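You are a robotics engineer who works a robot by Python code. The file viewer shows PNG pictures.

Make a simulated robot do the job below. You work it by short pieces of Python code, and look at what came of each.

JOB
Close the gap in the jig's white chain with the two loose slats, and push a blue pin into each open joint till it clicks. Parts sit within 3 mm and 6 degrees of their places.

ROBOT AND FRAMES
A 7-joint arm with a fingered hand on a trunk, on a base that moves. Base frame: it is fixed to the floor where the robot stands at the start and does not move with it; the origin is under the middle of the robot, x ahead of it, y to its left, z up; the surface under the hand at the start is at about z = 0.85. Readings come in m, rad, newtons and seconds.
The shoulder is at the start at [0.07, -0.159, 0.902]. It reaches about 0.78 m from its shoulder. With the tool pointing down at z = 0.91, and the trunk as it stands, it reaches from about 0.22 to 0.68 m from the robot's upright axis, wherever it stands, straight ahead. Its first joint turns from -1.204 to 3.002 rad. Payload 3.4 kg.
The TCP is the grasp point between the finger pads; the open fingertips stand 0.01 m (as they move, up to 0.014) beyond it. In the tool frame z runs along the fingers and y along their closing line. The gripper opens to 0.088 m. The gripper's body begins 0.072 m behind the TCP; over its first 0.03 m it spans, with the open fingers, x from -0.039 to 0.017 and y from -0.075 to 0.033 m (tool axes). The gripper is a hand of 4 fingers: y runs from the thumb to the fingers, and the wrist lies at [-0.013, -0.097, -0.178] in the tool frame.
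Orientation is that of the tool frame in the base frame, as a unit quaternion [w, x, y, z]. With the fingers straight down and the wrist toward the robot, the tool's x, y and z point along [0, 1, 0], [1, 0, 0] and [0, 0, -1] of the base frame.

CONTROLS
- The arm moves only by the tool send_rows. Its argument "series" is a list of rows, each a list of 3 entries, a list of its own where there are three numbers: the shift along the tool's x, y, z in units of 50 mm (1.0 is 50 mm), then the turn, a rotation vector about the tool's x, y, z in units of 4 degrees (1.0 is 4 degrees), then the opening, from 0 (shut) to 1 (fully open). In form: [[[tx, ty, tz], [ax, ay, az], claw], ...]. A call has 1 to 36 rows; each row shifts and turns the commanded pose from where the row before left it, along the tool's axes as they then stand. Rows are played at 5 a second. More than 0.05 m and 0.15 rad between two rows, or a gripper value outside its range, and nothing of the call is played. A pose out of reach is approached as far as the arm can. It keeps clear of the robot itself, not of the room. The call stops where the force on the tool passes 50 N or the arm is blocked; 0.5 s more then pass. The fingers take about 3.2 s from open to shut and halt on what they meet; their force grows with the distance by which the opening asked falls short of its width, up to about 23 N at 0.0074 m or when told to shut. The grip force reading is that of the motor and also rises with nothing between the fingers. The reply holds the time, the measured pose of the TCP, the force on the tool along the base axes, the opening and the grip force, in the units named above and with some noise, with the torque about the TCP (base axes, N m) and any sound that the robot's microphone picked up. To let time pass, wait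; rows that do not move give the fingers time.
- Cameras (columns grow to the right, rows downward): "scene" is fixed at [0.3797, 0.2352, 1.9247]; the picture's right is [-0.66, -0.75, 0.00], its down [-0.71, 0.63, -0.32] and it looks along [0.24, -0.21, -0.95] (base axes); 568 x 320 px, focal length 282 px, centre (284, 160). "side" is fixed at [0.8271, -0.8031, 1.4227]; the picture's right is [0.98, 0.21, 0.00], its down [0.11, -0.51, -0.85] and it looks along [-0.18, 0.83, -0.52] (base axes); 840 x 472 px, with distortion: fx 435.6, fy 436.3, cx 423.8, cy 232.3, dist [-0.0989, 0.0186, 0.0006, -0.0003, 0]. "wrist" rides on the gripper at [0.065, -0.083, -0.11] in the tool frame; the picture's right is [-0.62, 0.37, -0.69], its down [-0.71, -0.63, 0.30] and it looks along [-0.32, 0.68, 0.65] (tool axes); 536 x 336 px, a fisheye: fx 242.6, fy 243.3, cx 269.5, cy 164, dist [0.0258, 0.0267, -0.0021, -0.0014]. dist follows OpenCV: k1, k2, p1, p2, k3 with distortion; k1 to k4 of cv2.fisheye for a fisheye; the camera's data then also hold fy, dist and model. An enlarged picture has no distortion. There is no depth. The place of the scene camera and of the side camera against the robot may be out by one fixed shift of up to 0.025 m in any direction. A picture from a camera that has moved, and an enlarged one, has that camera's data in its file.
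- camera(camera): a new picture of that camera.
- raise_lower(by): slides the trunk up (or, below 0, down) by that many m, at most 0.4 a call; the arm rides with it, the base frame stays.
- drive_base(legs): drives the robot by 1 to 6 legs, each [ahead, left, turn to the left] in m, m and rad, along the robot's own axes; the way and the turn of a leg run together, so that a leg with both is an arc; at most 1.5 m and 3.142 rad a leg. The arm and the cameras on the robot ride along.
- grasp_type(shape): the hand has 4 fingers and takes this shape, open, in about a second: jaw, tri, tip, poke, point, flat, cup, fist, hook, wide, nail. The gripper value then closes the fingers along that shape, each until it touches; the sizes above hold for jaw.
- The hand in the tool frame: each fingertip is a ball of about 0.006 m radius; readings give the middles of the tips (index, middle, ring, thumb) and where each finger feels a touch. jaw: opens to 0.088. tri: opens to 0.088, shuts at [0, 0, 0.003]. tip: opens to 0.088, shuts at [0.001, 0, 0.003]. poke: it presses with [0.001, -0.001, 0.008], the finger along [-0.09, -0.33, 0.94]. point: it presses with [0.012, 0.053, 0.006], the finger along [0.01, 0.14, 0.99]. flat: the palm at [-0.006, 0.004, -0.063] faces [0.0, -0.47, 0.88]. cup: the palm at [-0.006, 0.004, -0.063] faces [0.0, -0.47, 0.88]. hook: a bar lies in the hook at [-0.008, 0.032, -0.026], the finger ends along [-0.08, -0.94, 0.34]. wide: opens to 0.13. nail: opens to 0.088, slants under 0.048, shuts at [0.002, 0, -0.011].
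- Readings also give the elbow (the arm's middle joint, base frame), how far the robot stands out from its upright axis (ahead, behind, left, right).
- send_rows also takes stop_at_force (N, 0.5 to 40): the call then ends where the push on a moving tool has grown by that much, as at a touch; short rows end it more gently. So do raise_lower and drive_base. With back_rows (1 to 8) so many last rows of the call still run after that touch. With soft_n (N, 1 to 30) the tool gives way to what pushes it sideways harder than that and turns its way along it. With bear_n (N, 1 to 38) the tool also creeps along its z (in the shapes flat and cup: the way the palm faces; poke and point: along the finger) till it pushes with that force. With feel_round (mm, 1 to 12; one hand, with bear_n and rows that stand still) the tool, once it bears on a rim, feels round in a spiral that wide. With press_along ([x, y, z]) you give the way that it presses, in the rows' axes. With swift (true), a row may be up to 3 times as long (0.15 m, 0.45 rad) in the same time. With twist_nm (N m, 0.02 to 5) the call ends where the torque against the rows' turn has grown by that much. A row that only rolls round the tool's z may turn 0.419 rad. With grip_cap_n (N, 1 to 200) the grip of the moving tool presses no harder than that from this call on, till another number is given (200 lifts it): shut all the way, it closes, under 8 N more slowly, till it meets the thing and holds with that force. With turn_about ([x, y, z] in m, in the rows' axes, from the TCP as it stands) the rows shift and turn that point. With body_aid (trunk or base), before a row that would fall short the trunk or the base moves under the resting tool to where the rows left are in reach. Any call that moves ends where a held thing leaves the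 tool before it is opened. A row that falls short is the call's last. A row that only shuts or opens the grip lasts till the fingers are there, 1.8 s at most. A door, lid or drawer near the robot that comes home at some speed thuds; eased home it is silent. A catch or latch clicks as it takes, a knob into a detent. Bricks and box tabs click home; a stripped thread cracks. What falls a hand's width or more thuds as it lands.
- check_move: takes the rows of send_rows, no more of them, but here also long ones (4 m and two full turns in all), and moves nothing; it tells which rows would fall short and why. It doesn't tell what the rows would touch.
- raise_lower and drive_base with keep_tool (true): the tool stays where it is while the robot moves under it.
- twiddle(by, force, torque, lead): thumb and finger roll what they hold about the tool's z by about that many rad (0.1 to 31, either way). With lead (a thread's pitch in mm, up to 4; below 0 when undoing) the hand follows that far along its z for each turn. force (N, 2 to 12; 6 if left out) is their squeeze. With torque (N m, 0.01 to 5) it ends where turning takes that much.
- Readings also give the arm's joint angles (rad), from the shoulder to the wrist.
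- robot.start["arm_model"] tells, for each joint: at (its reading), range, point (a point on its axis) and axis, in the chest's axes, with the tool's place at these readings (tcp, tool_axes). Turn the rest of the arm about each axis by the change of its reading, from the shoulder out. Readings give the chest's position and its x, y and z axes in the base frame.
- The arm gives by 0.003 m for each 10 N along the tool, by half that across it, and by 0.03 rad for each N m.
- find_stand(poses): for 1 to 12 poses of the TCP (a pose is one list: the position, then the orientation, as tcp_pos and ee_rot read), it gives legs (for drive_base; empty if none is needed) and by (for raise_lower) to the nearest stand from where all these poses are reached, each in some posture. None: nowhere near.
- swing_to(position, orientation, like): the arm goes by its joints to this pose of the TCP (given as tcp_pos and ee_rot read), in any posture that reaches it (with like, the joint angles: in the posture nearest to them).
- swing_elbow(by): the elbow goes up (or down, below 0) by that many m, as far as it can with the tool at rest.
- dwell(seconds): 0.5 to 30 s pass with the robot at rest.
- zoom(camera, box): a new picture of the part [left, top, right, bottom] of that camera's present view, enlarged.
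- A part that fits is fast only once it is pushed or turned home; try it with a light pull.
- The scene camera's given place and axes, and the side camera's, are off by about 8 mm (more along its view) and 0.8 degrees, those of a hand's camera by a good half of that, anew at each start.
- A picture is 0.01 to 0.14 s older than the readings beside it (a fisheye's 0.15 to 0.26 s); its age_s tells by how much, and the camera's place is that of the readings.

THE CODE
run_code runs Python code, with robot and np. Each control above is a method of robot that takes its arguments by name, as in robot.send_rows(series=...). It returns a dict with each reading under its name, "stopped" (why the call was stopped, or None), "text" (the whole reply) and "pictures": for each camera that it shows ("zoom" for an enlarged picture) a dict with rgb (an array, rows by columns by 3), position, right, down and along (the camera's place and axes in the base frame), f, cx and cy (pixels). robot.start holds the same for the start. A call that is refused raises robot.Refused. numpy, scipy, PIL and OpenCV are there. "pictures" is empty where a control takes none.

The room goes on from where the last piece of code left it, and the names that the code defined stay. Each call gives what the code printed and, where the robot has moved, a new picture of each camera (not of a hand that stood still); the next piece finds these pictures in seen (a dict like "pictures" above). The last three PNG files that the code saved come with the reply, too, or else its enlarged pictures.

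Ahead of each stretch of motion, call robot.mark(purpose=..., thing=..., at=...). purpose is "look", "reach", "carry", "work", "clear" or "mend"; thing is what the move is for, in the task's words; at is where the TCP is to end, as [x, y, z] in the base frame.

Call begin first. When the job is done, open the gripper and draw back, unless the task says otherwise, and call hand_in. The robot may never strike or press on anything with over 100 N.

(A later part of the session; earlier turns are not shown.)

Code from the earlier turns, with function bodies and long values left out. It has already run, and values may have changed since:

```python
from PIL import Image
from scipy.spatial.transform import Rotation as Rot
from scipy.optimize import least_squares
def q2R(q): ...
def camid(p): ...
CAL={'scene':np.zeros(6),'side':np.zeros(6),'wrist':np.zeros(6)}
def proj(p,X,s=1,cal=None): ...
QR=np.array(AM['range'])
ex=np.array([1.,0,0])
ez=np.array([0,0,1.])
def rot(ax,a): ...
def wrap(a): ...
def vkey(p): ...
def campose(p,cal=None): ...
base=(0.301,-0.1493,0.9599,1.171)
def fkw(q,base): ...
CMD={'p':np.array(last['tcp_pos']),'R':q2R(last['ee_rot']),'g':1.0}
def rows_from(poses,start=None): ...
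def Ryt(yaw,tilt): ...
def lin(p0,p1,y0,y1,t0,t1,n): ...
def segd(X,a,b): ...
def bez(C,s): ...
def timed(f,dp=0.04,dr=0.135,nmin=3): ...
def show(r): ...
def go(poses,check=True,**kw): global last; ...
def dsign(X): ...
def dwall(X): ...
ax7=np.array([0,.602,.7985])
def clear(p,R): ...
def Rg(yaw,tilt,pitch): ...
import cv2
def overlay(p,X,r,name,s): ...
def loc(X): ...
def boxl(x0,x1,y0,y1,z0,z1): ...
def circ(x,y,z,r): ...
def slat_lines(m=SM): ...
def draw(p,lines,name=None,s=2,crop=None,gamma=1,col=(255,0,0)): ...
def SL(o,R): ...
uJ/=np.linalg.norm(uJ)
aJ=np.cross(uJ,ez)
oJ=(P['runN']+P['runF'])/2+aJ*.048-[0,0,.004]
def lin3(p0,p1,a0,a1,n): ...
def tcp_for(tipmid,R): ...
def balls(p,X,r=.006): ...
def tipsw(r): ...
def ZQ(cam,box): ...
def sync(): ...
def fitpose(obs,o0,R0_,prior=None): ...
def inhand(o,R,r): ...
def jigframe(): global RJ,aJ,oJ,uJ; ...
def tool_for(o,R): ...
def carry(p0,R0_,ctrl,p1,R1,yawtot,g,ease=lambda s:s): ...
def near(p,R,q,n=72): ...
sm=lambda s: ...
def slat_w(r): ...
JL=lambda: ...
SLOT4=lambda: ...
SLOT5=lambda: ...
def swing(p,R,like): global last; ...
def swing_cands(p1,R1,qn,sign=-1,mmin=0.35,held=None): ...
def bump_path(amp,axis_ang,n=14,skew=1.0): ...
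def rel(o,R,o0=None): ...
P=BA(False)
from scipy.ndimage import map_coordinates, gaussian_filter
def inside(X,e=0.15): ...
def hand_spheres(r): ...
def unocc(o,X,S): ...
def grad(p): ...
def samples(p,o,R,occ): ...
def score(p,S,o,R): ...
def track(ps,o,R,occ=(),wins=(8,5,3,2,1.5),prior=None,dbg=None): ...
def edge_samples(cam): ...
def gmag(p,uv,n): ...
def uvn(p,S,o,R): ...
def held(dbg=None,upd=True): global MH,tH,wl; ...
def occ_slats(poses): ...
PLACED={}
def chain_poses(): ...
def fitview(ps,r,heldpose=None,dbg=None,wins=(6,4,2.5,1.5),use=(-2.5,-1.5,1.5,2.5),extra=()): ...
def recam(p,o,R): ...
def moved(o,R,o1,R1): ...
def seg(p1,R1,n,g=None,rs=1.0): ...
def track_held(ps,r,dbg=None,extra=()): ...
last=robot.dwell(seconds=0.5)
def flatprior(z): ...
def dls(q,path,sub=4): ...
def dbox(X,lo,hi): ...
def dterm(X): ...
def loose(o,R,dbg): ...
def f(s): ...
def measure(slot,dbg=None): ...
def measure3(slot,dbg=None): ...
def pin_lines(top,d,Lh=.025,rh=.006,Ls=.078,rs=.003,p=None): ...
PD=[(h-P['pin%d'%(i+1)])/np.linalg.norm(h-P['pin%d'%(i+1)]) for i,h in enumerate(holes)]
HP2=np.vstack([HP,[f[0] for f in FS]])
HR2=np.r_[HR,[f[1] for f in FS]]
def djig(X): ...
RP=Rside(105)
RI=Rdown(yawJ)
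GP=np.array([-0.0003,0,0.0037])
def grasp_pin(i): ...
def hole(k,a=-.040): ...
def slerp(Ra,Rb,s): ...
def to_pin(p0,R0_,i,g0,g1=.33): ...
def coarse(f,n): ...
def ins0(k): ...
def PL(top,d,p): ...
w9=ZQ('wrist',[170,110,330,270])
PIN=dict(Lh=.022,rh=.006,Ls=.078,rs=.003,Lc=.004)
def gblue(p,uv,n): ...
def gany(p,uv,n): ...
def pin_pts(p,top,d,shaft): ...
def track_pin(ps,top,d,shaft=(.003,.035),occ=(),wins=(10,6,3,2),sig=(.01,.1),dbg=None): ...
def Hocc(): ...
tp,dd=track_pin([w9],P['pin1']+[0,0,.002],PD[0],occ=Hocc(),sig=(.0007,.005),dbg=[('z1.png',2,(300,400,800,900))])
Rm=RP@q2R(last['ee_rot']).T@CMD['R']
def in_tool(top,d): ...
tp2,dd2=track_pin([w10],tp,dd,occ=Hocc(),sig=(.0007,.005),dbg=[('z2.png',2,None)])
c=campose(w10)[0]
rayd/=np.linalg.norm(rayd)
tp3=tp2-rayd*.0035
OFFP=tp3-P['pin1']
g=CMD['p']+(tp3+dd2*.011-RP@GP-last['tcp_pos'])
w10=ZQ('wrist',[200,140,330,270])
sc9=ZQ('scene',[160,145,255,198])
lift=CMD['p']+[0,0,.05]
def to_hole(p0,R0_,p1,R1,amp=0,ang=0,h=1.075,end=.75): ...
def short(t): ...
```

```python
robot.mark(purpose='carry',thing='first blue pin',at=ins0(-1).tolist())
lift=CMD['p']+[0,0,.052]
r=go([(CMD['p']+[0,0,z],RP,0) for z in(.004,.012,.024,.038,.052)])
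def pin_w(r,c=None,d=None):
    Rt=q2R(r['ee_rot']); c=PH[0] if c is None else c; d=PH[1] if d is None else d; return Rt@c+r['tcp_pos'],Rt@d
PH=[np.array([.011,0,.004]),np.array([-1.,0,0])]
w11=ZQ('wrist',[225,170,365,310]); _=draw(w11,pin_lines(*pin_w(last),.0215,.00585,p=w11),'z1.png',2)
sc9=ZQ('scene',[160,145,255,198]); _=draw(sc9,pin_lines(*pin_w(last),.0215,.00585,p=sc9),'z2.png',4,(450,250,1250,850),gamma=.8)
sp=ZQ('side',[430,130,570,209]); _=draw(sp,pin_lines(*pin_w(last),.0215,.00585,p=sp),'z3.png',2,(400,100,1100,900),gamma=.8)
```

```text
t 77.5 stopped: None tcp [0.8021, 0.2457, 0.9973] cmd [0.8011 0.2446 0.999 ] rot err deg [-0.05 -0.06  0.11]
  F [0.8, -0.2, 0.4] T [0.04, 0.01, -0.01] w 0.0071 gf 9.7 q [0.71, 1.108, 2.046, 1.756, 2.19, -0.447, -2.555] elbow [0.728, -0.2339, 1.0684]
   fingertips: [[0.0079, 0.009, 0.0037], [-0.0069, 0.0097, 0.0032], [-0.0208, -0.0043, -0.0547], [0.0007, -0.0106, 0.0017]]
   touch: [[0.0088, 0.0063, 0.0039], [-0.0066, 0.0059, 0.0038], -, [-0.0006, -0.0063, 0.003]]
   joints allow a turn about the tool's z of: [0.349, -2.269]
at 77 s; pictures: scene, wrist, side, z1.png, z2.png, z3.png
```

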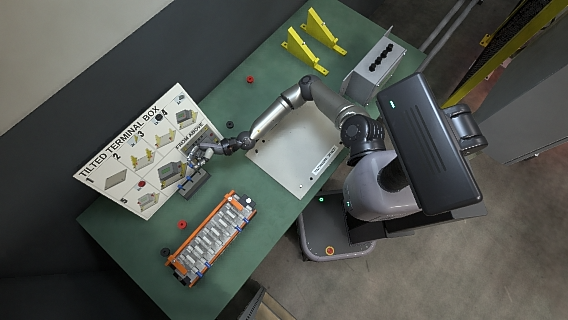

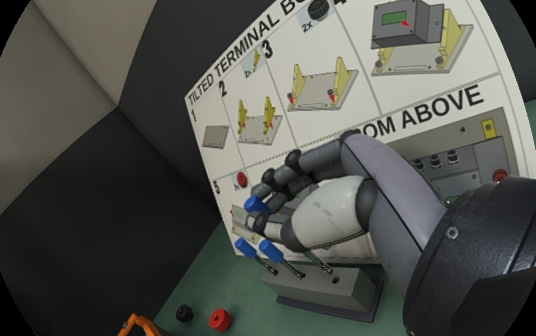

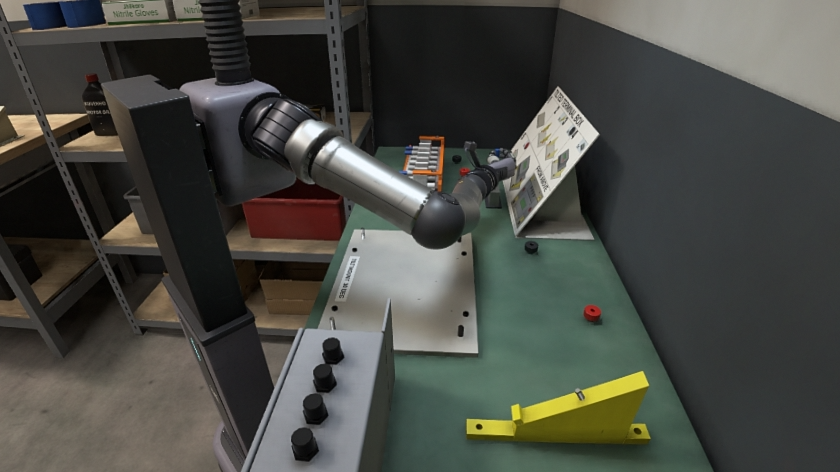

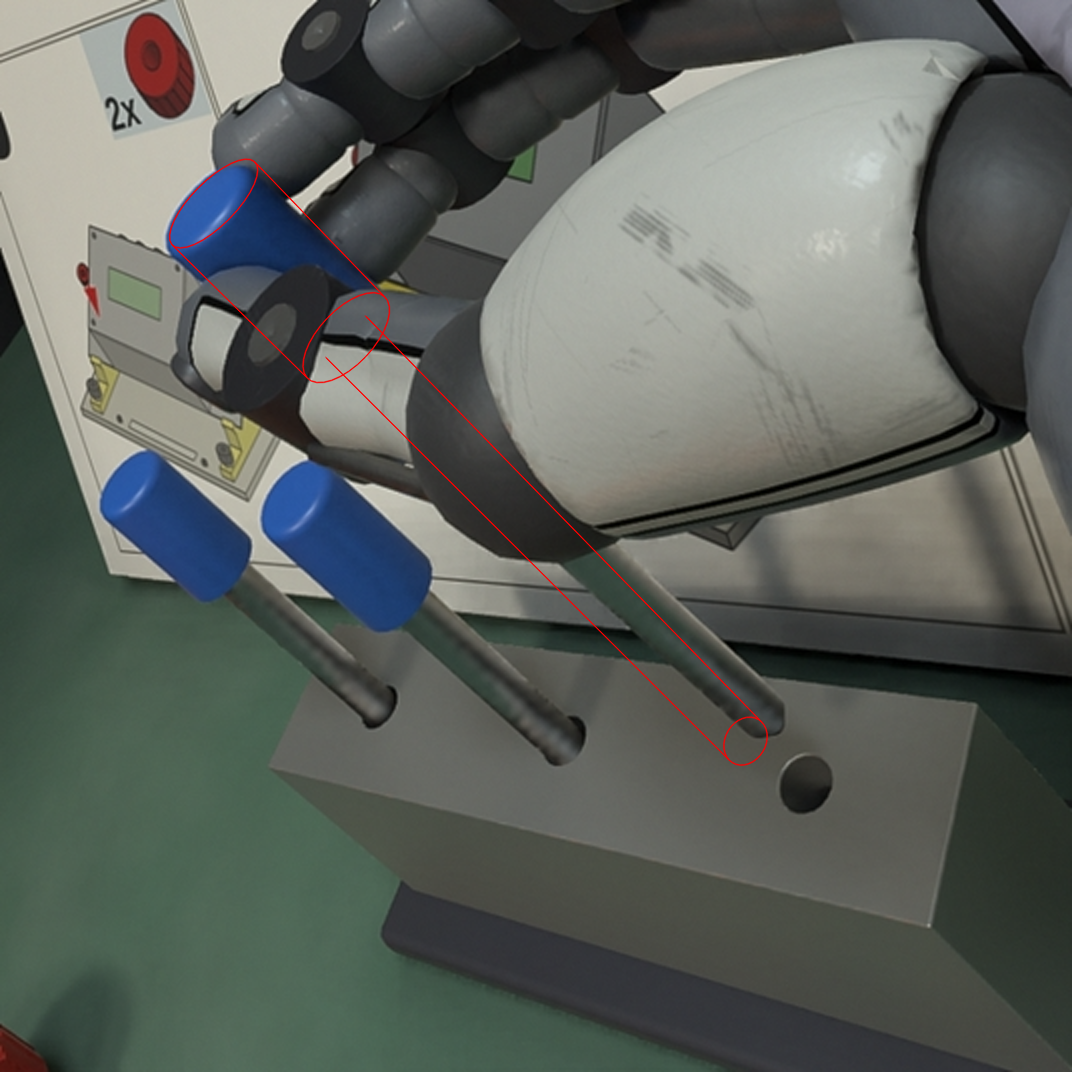

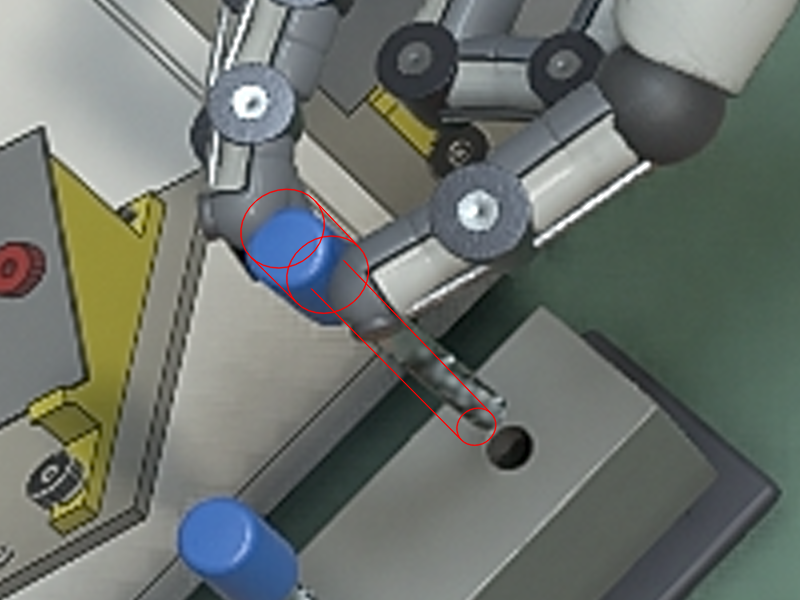

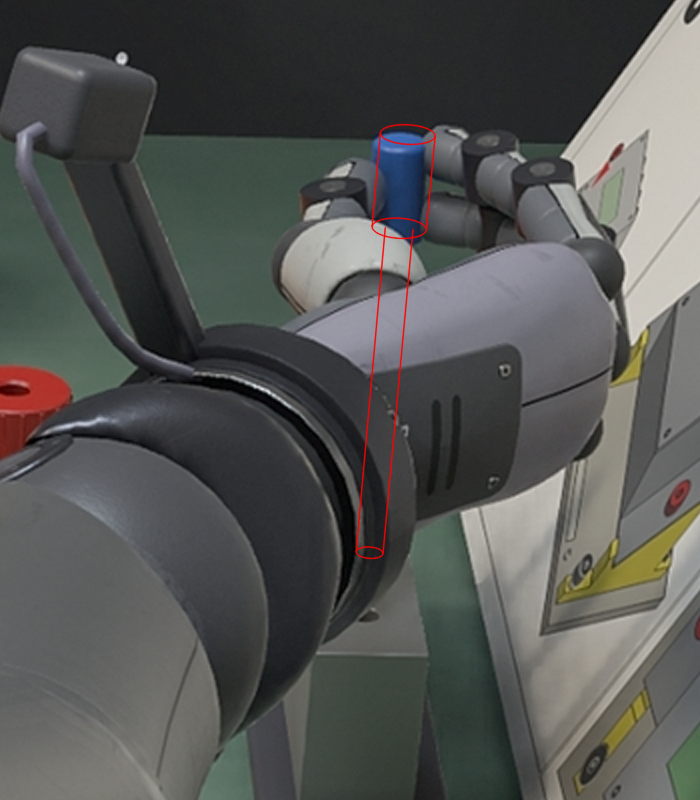

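```python
def path_clear(path,others):
    out=[]
    for p,R,g in path:
        X=np.array([p+R@(PH[0]+PH[1]*t) for t in np.linspace(0,.102,11)]); Xh=HP2@R.T+p
        dp=min([1]+[min(segd(x,P['pin%d'%i],P['pin%d'%i]-[0,0,.06])-r_ for x,r_ in list(zip(X,[.004]*11))+list(zip(Xh,HR2)))-.006 for i in others])
        out.append([dsign(X).min()-.004,djig(X).min()-.004,(dsign(Xh)-HR2).min(),(djig(Xh)-HR2).min(),dp])
    return np.round(np.array(out)*1000)
def plan_carry(k,p1,R1,others):
    best=None
    for amp,ang in ((0,0),(6,0),(6,90),(12,0),(12,90),(12,45),(16,0),(16,90)):
        path=timed(to_hole(CMD['p'].copy(),CMD['R'].copy(),p1,R1,amp,ang),dp=.035,dr=.125)
        q=dls(last['joint angles'],path,2)[-1]; t=short(robot.check_move(series=rows_from(path+[(p1+aJ*.09,R1,0)]))['text']); m=min((q-QR[:,0]).min(),(QR[:,1]-q).min()); el=fkw(q,base)[2][3]
        print(amp,ang,t,np.round(q,2),round(m,2),np.round(el,2))
        if t=='OK' and m>0.25 and el[2]>1.17: best=path; break
    c=path_clear(best,others); print(c[:-3].min(0),c[-3:,1]); assert c[:-3].min()>8
    return best
path=plan_carry(-1,ins0(-1)-aJ*.002,RI,[2,3])
r=go(path+[path[-1]])
SB=[325,130,465,209]; CB=[190,205,285,258]; WB=[225,170,375,320]
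def look_pin():
    global wP,sP,cP
    wP=ZQ('wrist',WB); sP=ZQ('side',SB); cP=ZQ('scene',CB)
look_pin(); tp,dd=pin_w(last)
draw(wP,pin_lines(tp,dd,.0215,.00585,p=wP)+SL(*PLACED[-.5]),'z1.png',2); draw(sP,pin_lines(tp,dd,.0215,.00585,p=sP),'z2.png',3,(600,450,1800,1050),gamma=.8); _=draw(cP,pin_lines(tp,dd,.0215,.00585,p=cP),'z3.png',2)
```

```text
0 0 row 19: the arm would meet the robot's b [ 2.4  -0.39  0.46  1.87  2.8  -0.19 -2.97] 0.01 [0.48 0.04 1.34]
6 0 row 19: the arm would meet the robot's b [ 2.4  -0.39  0.46  1.87  2.8  -0.19 -2.97] 0.01 [0.48 0.04 1.34]
6 90 row 19: the arm would meet the robot's b [ 2.4  -0.39  0.45  1.87  2.79 -0.19 -2.96] 0.01 [0.48 0.04 1.34]
12 0 OK [ 1.86  0.22  1.01  1.87  1.    0.67 -1.88] 0.62 [0.66 0.02 1.24]
[63. 35. 59. 71. 28.] [19. -4. -4.]
t 82.1 stopped: None tcp [0.4477, 0.2885, 0.9122] cmd [0.4479 0.2893 0.9128] rot err deg [ 0.12 -0.11 -0.13]
  F [-0.3, -0.8, -0.4] T [0.02, 0.0, -0.02] w 0.0073 gf 10.1 q [1.758, 0.279, 1.127, 1.869, 0.979, 0.768, -1.972] elbow [0.6695, 0.0152, 1.2103]
   fingertips: [[0.0064, 0.0089, 0.0045], [-0.0069, 0.0097, 0.0032], [-0.0208, -0.0043, -0.0547], [0.0013, -0.0101, 0.0024]]
   touch: [[0.0072, 0.0057, 0.0044], [-0.0065, 0.0058, 0.0035], -, [0.0015, -0.0057, 0.0039]]
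   joints allow a turn about the tool's z of: [2.618, -0.349]
at 82 s; pictures: scene, wrist, side, z1.png, z2.png, z3.png
```

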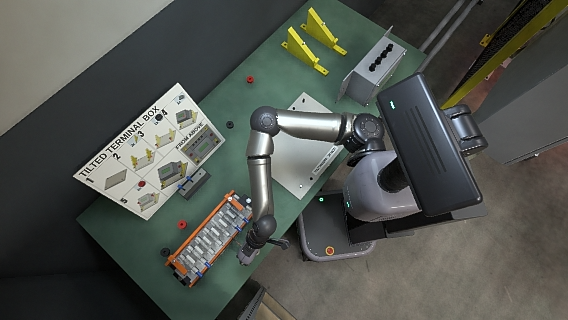

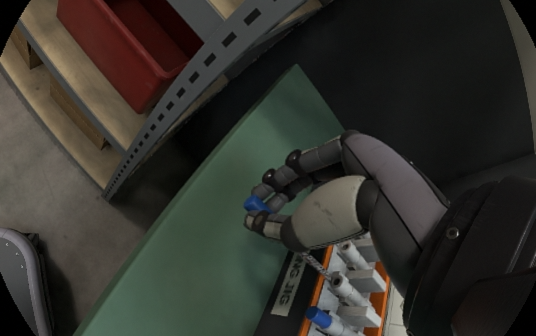

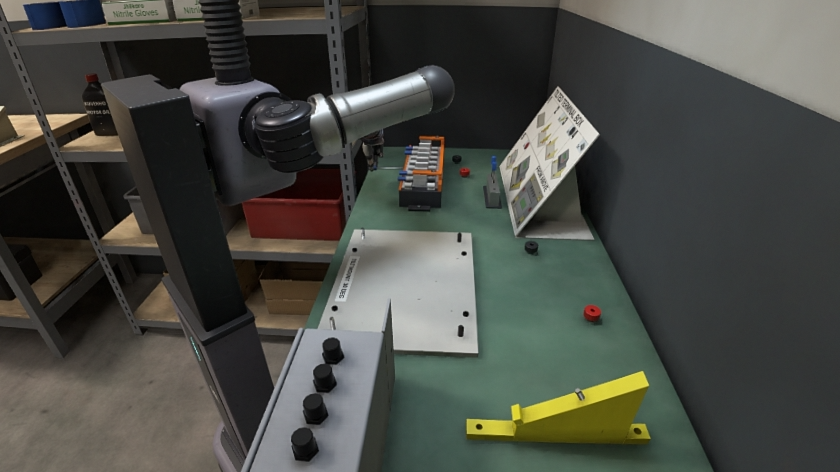

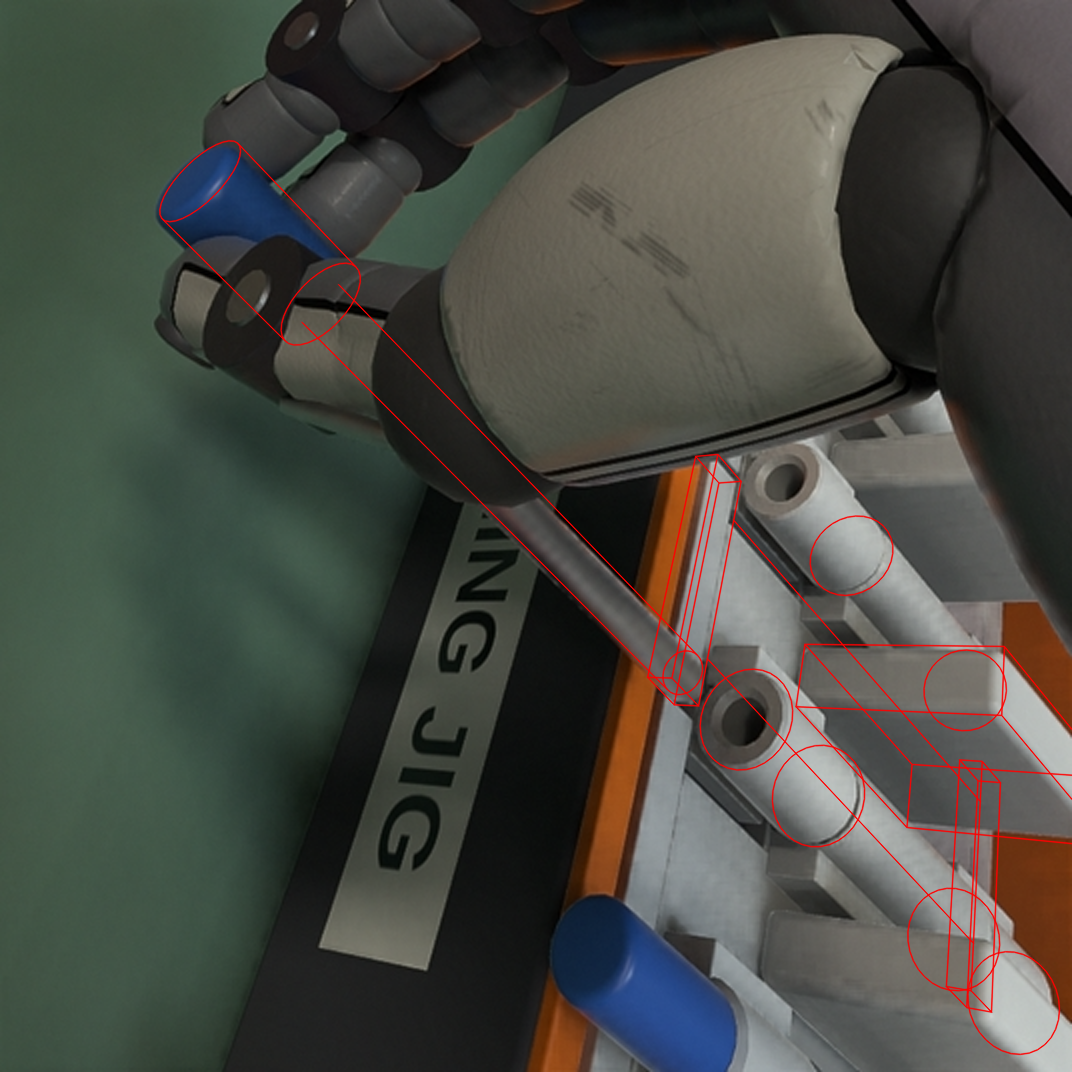

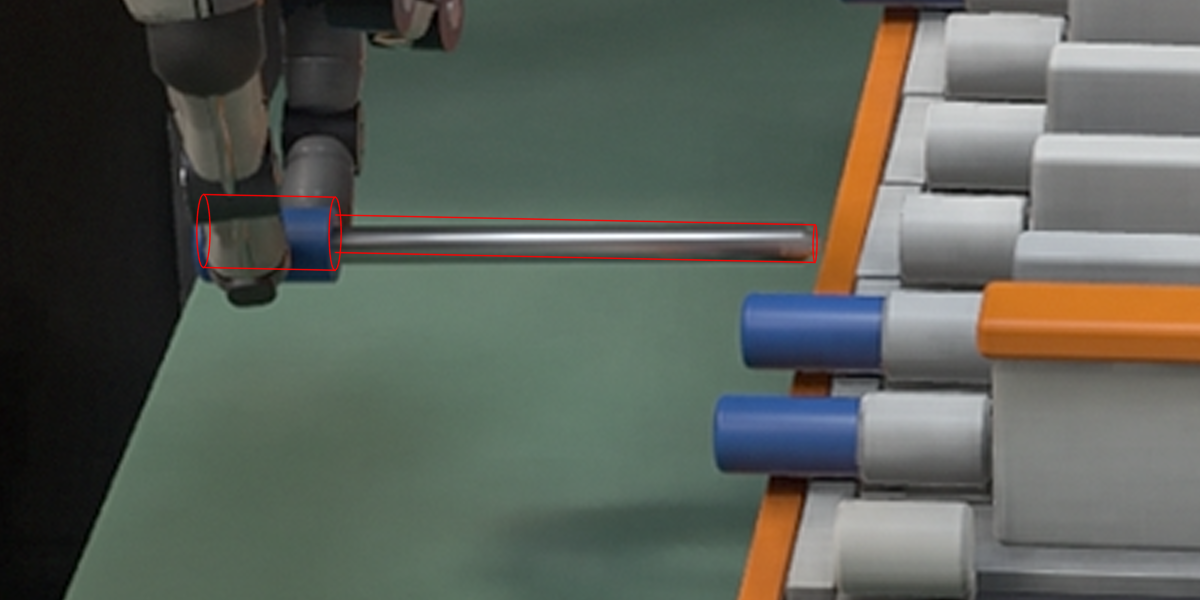

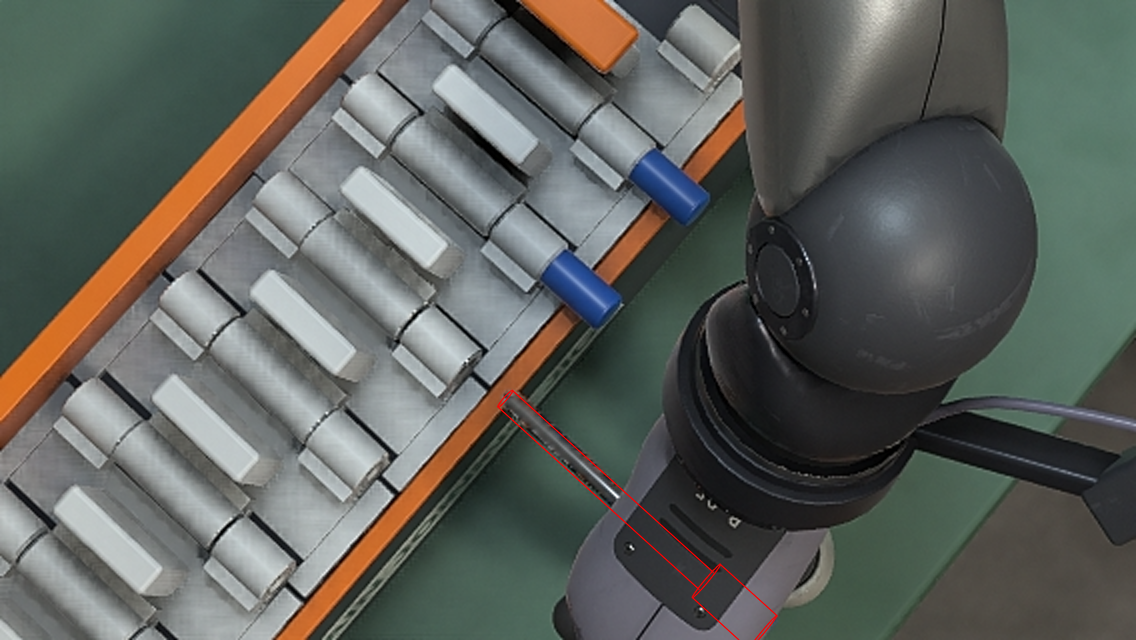

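```python
PIN.update(Lh=.022,Ls=.078,rs=.0029)
HOFF={-1:np.array([-.7,.6,0])/1000,0:np.array([-.1,.7,0])/1000,1:np.zeros(3)}
def pin_rel(tp,dd,k):
    h=hole(k); tip=tp+dd*.1; d=dd@RJ
    print('tip rel hole mm',((tip-h)@RJ*1000).round(2),'head end',((tp-h)@RJ*1000).round(2),'yaw,pitch deg',np.degrees([d[1],d[2]]).round(2))
def meas_pin(k,shaft=None,dbg=True,view=True):
    look_pin(); CAL.pop(vkey(wP),None); tp,dd=pin_w(last)
    out=min(.075,-(tp+dd*.022-hole(k))@aJ-.003) if shaft is None else shaft
    if view:
        PS=np.array([np.r_[tp+dd*t,.006] for t in np.arange(0,.022+out+.004,.004)])
        fitview([wP],last,None,None,use=(-2.5,-1.5,-.5,.5,1.5),extra=[lambda c,X:unocc(c,X,PS)],wins=(5,3,2,1.5))
    tp,dd=track_pin([wP,sP,sP,cP,cP],tp,dd,shaft=(.003,out),occ=Hocc(),wins=(10,7,4,3,2),sig=(.004,.1))
    Rt=q2R(last['ee_rot']); PH[0]=Rt.T@(tp-last['tcp_pos']); PH[1]=Rt.T@dd; print('in hand',PH[0]*1000,PH[1]); pin_rel(tp,dd,k)
    if dbg:
        def L(p): return pin_lines(tp,dd,.022,.00585,.078,.0029,p=p)+[np.array(circ(-40,k*38.1,11,r_))/1000@RJ.T+oJ for r_ in(3.5,7)]
        def crop(p,s,X,w,h):
            u,v=proj(p,X,s).astype(int); H_,W_2=p['rgb'].shape[:2]; u=int(np.clip(u-w//2,0,W_2*s-w)); v=int(np.clip(v-h//2,0,H_*s-h)); return draw(p,L(p),None,s,(u,v,u+w,v+h),gamma=.8)
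        m=(hole(k)+tp)/2
        Image.fromarray(np.vstack([np.hstack([crop(wP,2,hole(k,-.05),500,500),crop(cP,4,hole(k,-.06),500,500)]),crop(sP,3,m,1000,300)])).save('z1.png')
    return tp,dd
tp,dd=meas_pin(-1)
```

```text
view offset [-0.0019 -0.002  -0.0029 -0.0002  0.0039  0.0001] res 0.29 142
pin fit [67, 93, 93, 46, 46] 0.1
in hand [12.6744  1.7298  7.1465] [-0.9993 -0.0198 -0.0308]
tip rel hole mm [-16.33  -1.19  -0.81] head end [-116.25    1.02   -4.1 ] yaw,pitch deg [-1.26  1.89]
at 82 s; pictures: z1.png
```

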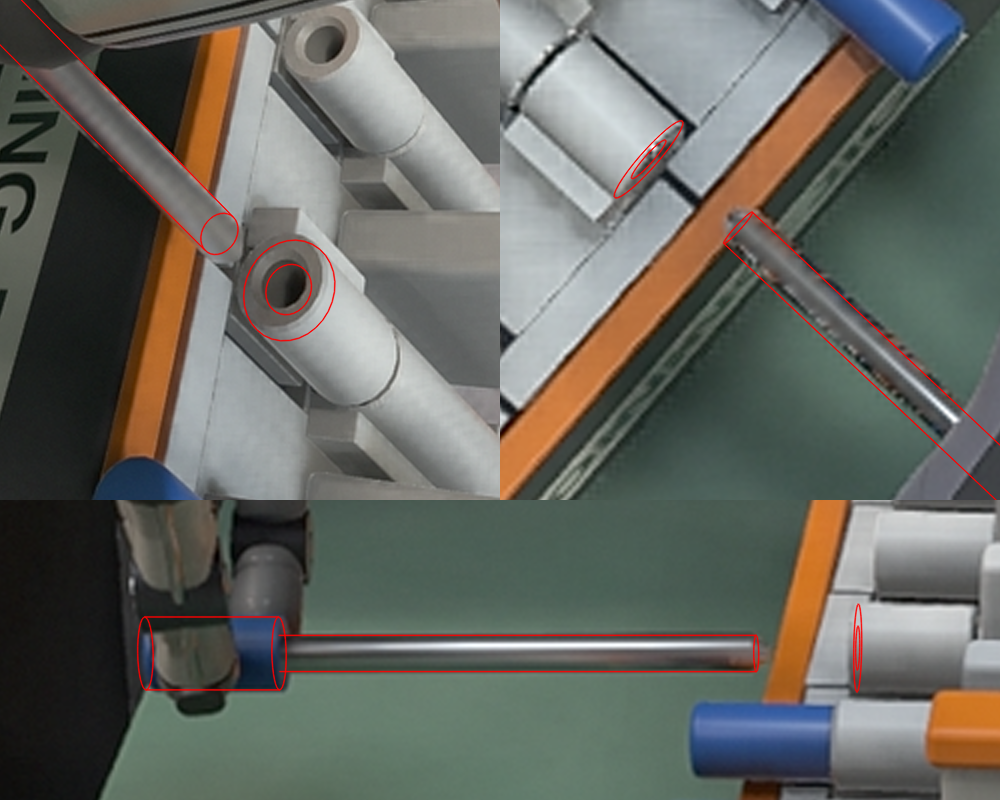

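```python
def gany(p,uv,n):
    if '_c' not in p:
        im=p['rgb'].astype(float); s=im.sum(2)+25
        ch=[np.clip((im[...,1]-im[...,0])/s,-.08,.09)*2.0,np.sqrt(np.minimum(s/3,60 if camid(p)!='wrist' else 90)/255)]
        p['_c']=[(gaussian_filter(c,.9,order=(0,1)),gaussian_filter(c,.9,order=(1,0))) for c in ch]
    co=[uv[...,1]-.5,uv[...,0]-.5]
    return np.sqrt(sum((map_coordinates(gx,co,order=1)*n[...,0]+map_coordinates(gy,co,order=1)*n[...,1])**2 for gx,gy in p['_c']))
def strip(p,k,a0=-.125,a1=.03,w=.012,res=8):
    """picture unrolled along the hole's axis; the middle row is the axis"""
    c=campose(p)[0]; h=hole(k); e1=np.cross(aJ,c-h); e1/=np.linalg.norm(e1); e1*=np.sign(e1@(uJ+ez))
    A=np.arange(a0,a1,.001/res); B=np.arange(w,-w,-.001/res)-.0005/res
    X=h+A[None,:,None]*aJ+B[:,None,None]*e1; uv=proj(p,X.reshape(-1,3)).reshape(len(B),len(A),2)-.5
    im=cv2.remap(((p['rgb']/255.)**.7*255).astype(np.uint8),uv[...,0].astype(np.float32),uv[...,1].astype(np.float32),cv2.INTER_CUBIC)
    m=len(B)//2
    for dy in(-3*res,3*res): im[m+dy,::4]=(255,0,0); im[m+dy,1::4]=(255,0,0)
    for dy in(-7*res,7*res): im[m+dy,int(-a0*1000*res)::3]=(255,255,0)
    im[::3,int(-a0*1000*res)]=(255,255,0)
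    return im
def strips(k,name='z2.png'): Image.fromarray(np.vstack([strip(p,k) for p in(cP,wP,sP)])).save(name)
PH=[np.array([.011,0,.005]),np.array([-1.,0,-.02])]
tp,dd=meas_pin(-1,view=False); strips(-1)
```

```text
pin fit [72, 133, 133, 57, 57] 0.47
in hand [10.7952  1.1475  6.5246] [-0.9993 -0.0246 -0.0337]
tip rel hole mm [-14.46  -2.26   0.1 ] head end [-114.38    0.43   -3.48] yaw,pitch deg [-1.54  2.05]
at 82 s; pictures: z1.png, z2.png
```

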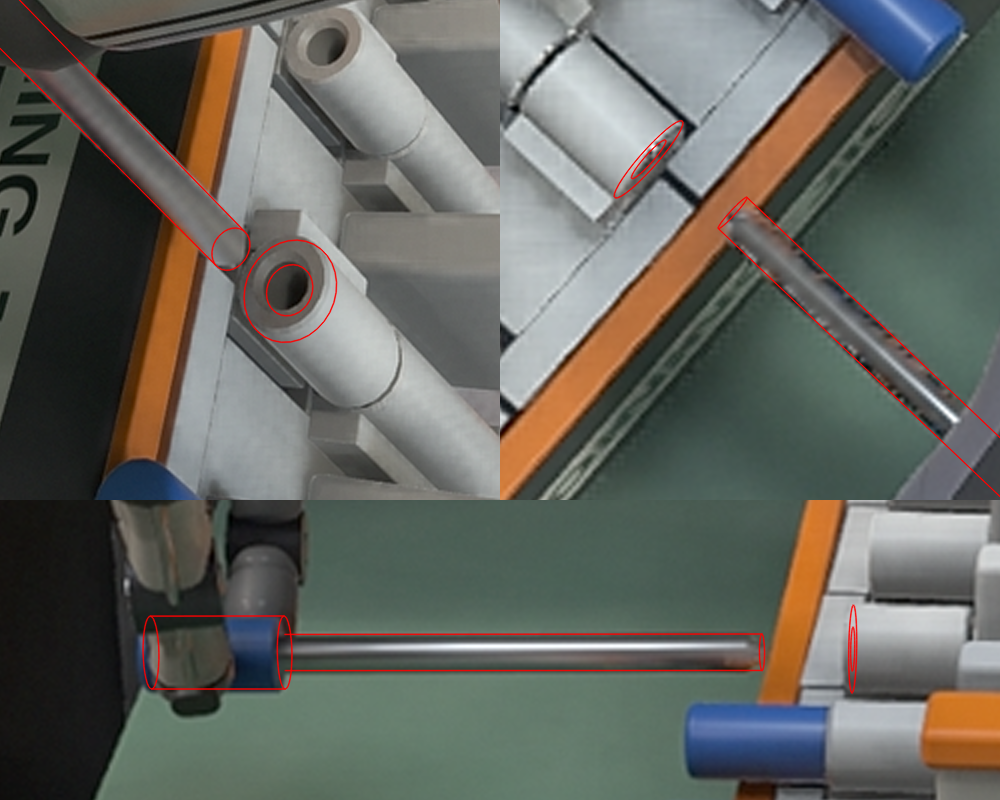

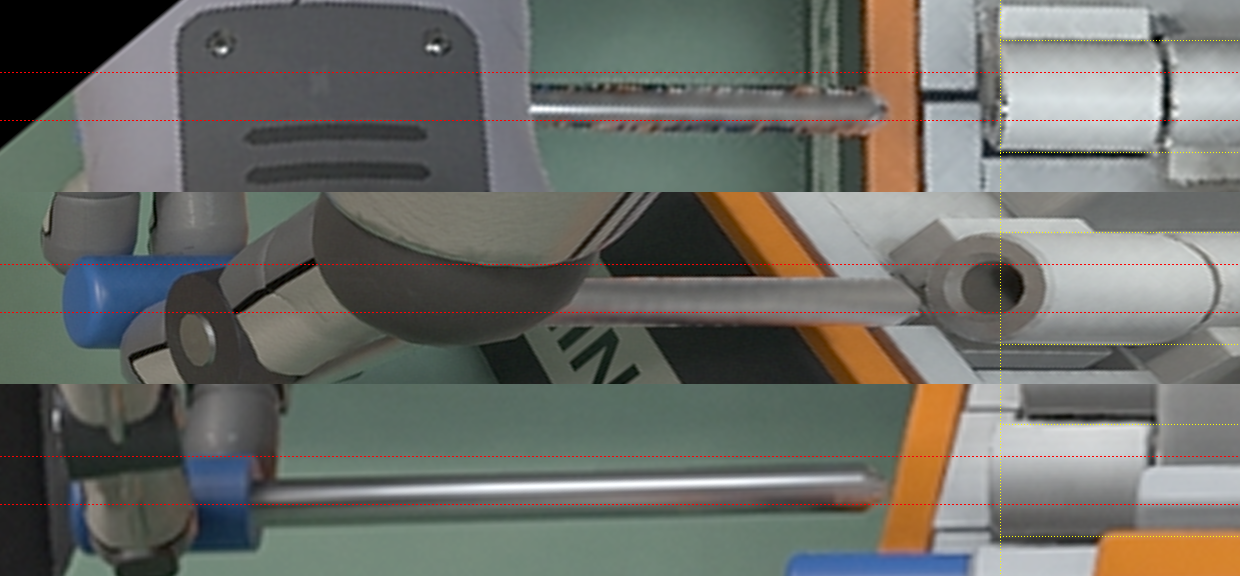

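```python
def from_strips(k,obs,atip):
    """obs: (camera index, strip x, strip y, y of the hole's axis in that strip); atip: strip x of the shaft's end"""
    A=[];b=[]; h=hole(k)
    for ci,x,y,y0 in obs:
        p=(cP,wP,sP)[ci]; e1=np.cross(aJ,campose(p)[0]-h); e1/=np.linalg.norm(e1); e1*=np.sign(e1@(uJ+ez)); a=x/8-125; w=(1,.7,1)[ci]
        A.append(np.array([e1@uJ,e1[2],a*(e1@uJ),a*e1[2]])*w); b.append((y0-y)/8*w)
    x=np.linalg.lstsq(np.array(A),np.array(b),rcond=None)[0]; at=atip/8-125
    d=RJ@[1,x[2],x[3]]; d/=np.linalg.norm(d); tip=h+RJ@[at,x[0]+x[2]*at,x[1]+x[3]*at]/1000
    tp=tip-d*.1; pin_rel(tp,d,k); Rt=q2R(last['ee_rot']); PH[0]=Rt.T@(tp-last['tcp_pos']); PH[1]=Rt.T@d; return tp,d
def align(tp,dd,k,atip,off=(0,0)):
    dR=Rot.align_vectors([aJ],[dd])[0].as_matrix(); tip=tp+dd*.1
    return moved(tip,np.eye(3),hole(k)+RJ@[atip,off[0],off[1]],dR)
tp,dd=from_strips(-1,[(0,550,108,95),(0,860,111,95),(1,110,302,287.5),(1,620,301,287.5),(1,880,301,287.5),(2,230,503,478.5),(2,860,488,478.5)],870)
robot.mark(purpose='work',thing='first blue pin into the right open joint',at=(hole(-1,-.056)-RI@GP).tolist())
p1,R1=align(tp,dd,-1,-.005); s_=seg(p1,R1,3,rs=1.5)
r=go(s_+[s_[-1]],stop_at_force=3)
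look_pin(); strips(-1)
```

```text
tip rel hole mm [-16.25  -2.09  -0.27] head end [-116.17    0.02   -3.67] yaw,pitch deg [-1.21  1.95]
t 83.3 stopped: None tcp [0.459, 0.2928, 0.9147] cmd [0.4591 0.2912 0.9161] rot err deg [ 0.16 -0.1   0.38]
  F [-0.6, 0.7, -0.5] T [0.03, 0.02, 0.0] w 0.0073 gf 10.3 q [1.77, 0.318, 1.114, 1.848, 1.056, 0.689, -2.068] elbow [0.6761, 0.0041, 1.2106]
   fingertips: [[0.0064, 0.0089, 0.0045], [-0.008, 0.0104, 0.003], [-0.0208, -0.0043, -0.0547], [0.0013, -0.0101, 0.0024]]
   touch: [[0.0071, 0.0047, 0.0043], [-0.008, 0.0063, 0.0048], -, [0.002, -0.0059, 0.0042]]
   joints allow a turn about the tool's z of: [2.793, -0.349]
at 83 s; pictures: scene, wrist, side, z2.png
```

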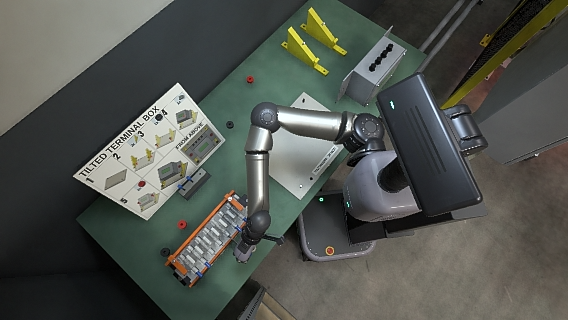

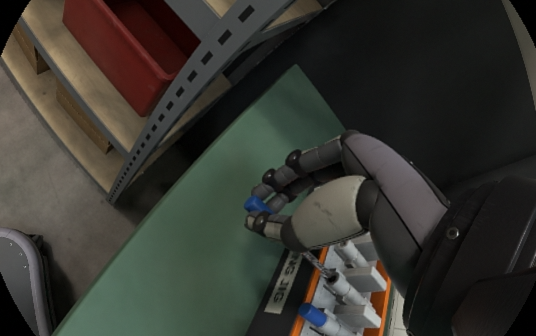

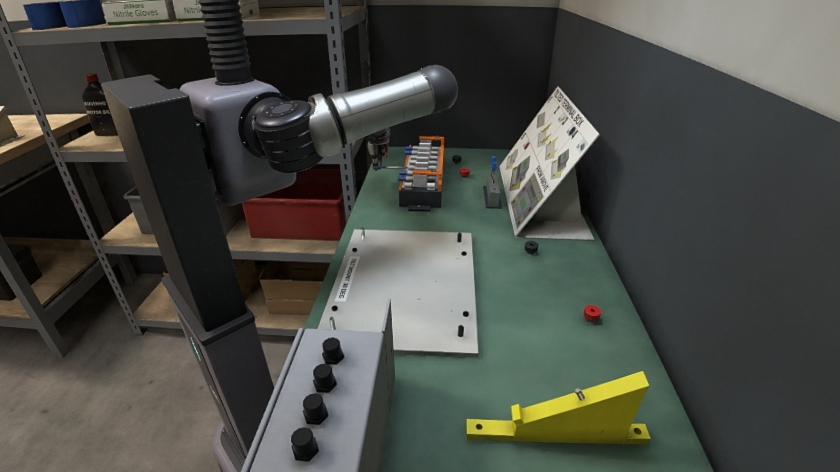

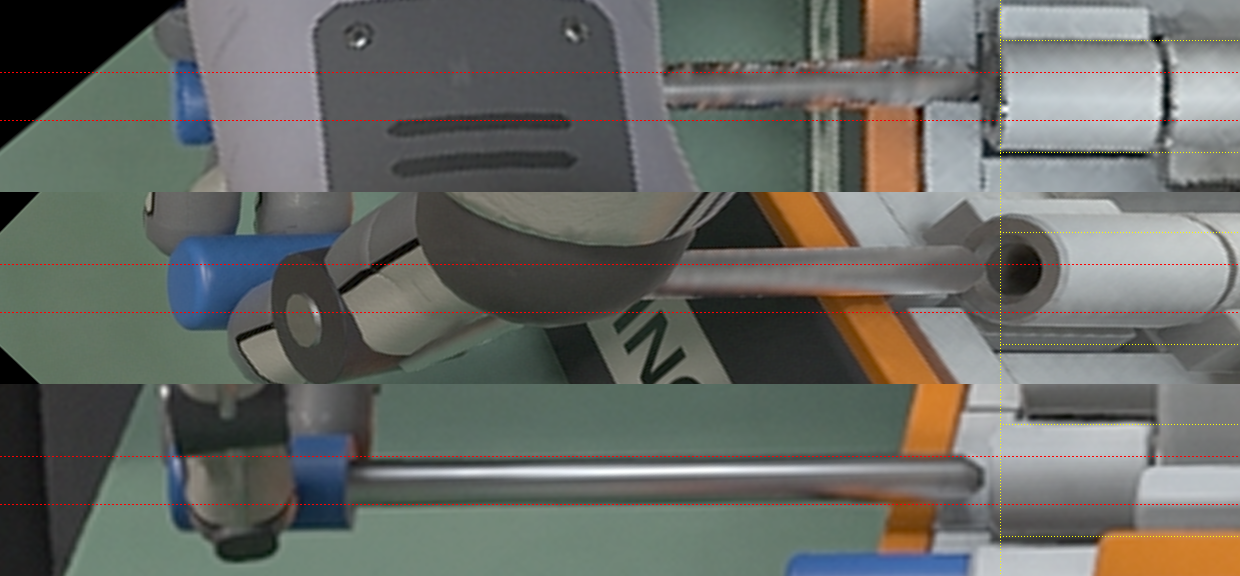

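```python
tp,dd=from_strips(-1,[(0,190,103,95),(0,690,86,95),(0,950,79,95),(1,210,283,278),(1,950,268,270),(2,330,482,478.5),(2,950,478,478.5)],965)
p1,R1=align(tp,dd,-1,-.003)
r=go([(p1,R1,0)]+[(p1+aJ*a,R1,0) for a in(.002,.006,.011,.016)],stop_at_force=4)
look_pin(); strips(-1)
```

```text
tip rel hole mm [-4.38  2.03 -1.06] head end [-104.32   -1.     -0.06] yaw,pitch deg [ 1.74 -0.57]
t 84.8 stopped: None tcp [0.4764, 0.2951, 0.9158] cmd [0.4762 0.2944 0.9163] rot err deg [-0.02 -0.12  0.29]
  F [0.6, 1.5, -0.3] T [0.03, 0.01, 0.03] w 0.0071 gf 10.1 q [1.782, 0.337, 1.1, 1.834, 1.066, 0.688, -2.077] elbow [0.6814, 0.0001, 1.2115]
   fingertips: [[0.0073, 0.0091, 0.0031], [-0.008, 0.0104, 0.003], [-0.0208, -0.0043, -0.0547], [0.0013, -0.0101, 0.0024]]
   touch: [[0.0068, 0.0061, 0.004], [-0.0083, 0.0058, 0.0035], -, [-0.0002, -0.0059, 0.0037]]
   joints allow a turn about the tool's z of: [2.793, -0.175]
at 85 s; pictures: scene, wrist, side, z2.png
```

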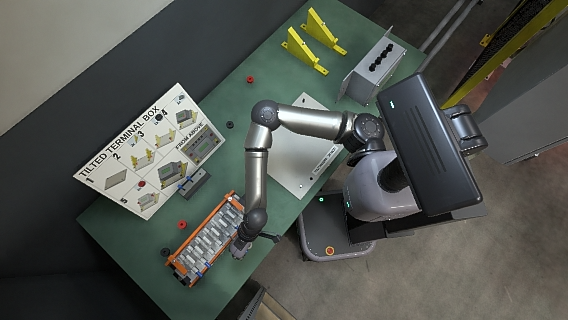

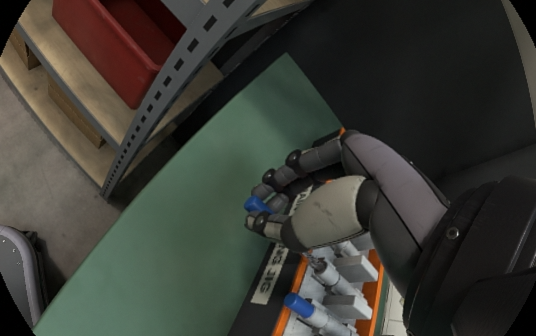

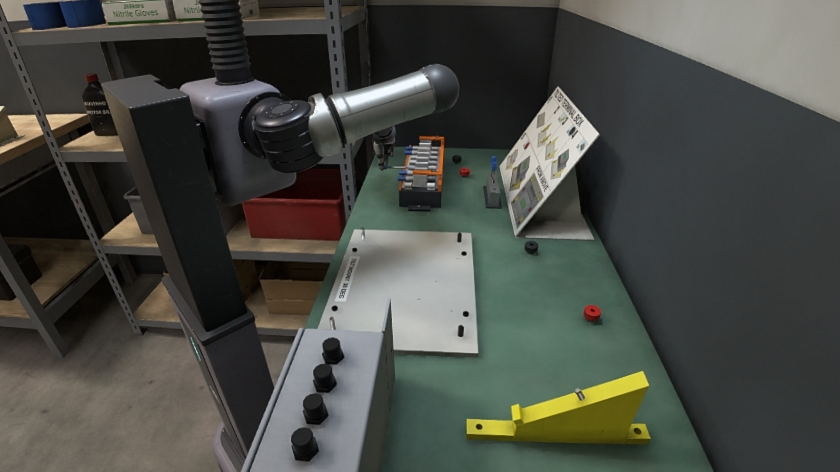

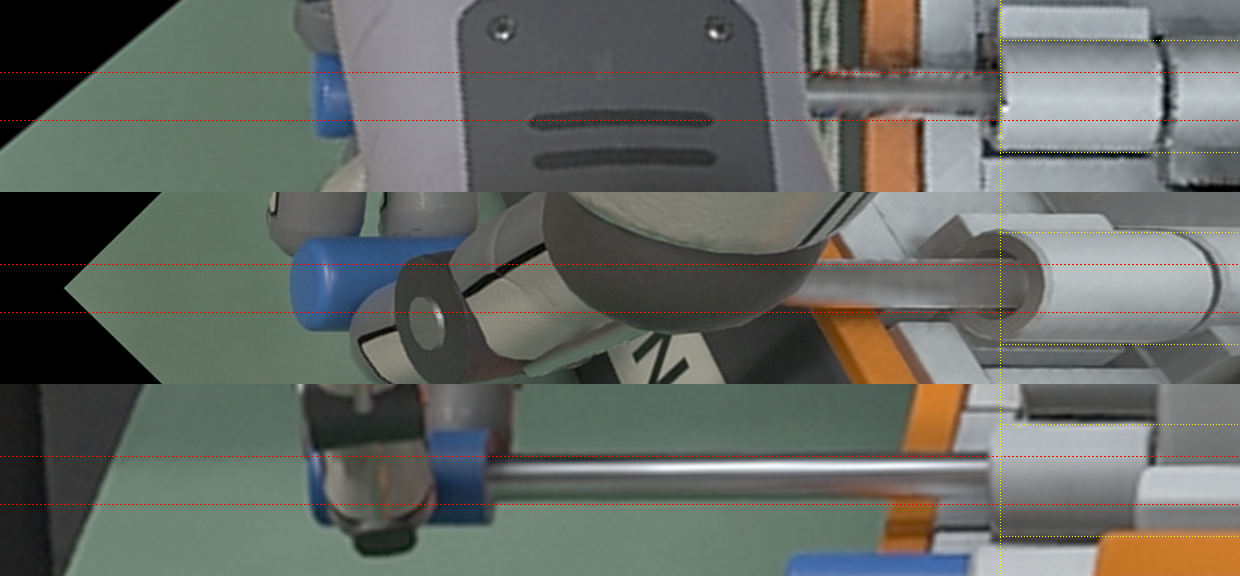

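```python
p0=CMD['p'].copy(); R1=CMD['R']
r=go([(p0+aJ*a,R1,0) for a in np.linspace(0,.057,13)[1:]],stop_at_force=6)
look_pin(); strips(-1); _=draw(wP,[],'z1.png',1.5)
```

```text
t 87.1 stopped: stopped in row 9: the force on the tool changed by as much as was asked; the commanded pose now lies on the row's line, as far along as the tool got tcp [0.5061, 0.3001, 0.9158] cmd [0.5325 0.303  0.9163] rot err deg [-0.03 -0.    0.29]
  F [-1.1, 0.9, 1.1] T [0.0, 0.02, -0.04] w 0.0068 gf 10.4 q [1.782, 0.391, 1.084, 1.796, 1.134, 0.639, -2.197] elbow [0.6904, -0.0154, 1.2106]
   fingertips: [[0.0073, 0.0091, 0.0031], [-0.0081, 0.0089, 0.0033], [-0.0208, -0.0043, -0.0547], [0.0018, -0.009, 0.0017]]
   touch: [[0.0074, 0.005, 0.0038], [-0.0073, 0.0052, 0.0036], -, [0.0013, -0.006, 0.0039]]
   joints allow a turn about the tool's z of: [2.793, -0.175]
   stopped in row 9: the force on the tool changed by as much as was asked; the commanded pose now lies on the row's line, as far along as the tool got
at 87 s; pictures: scene, wrist, side, z2.png, z1.png
```

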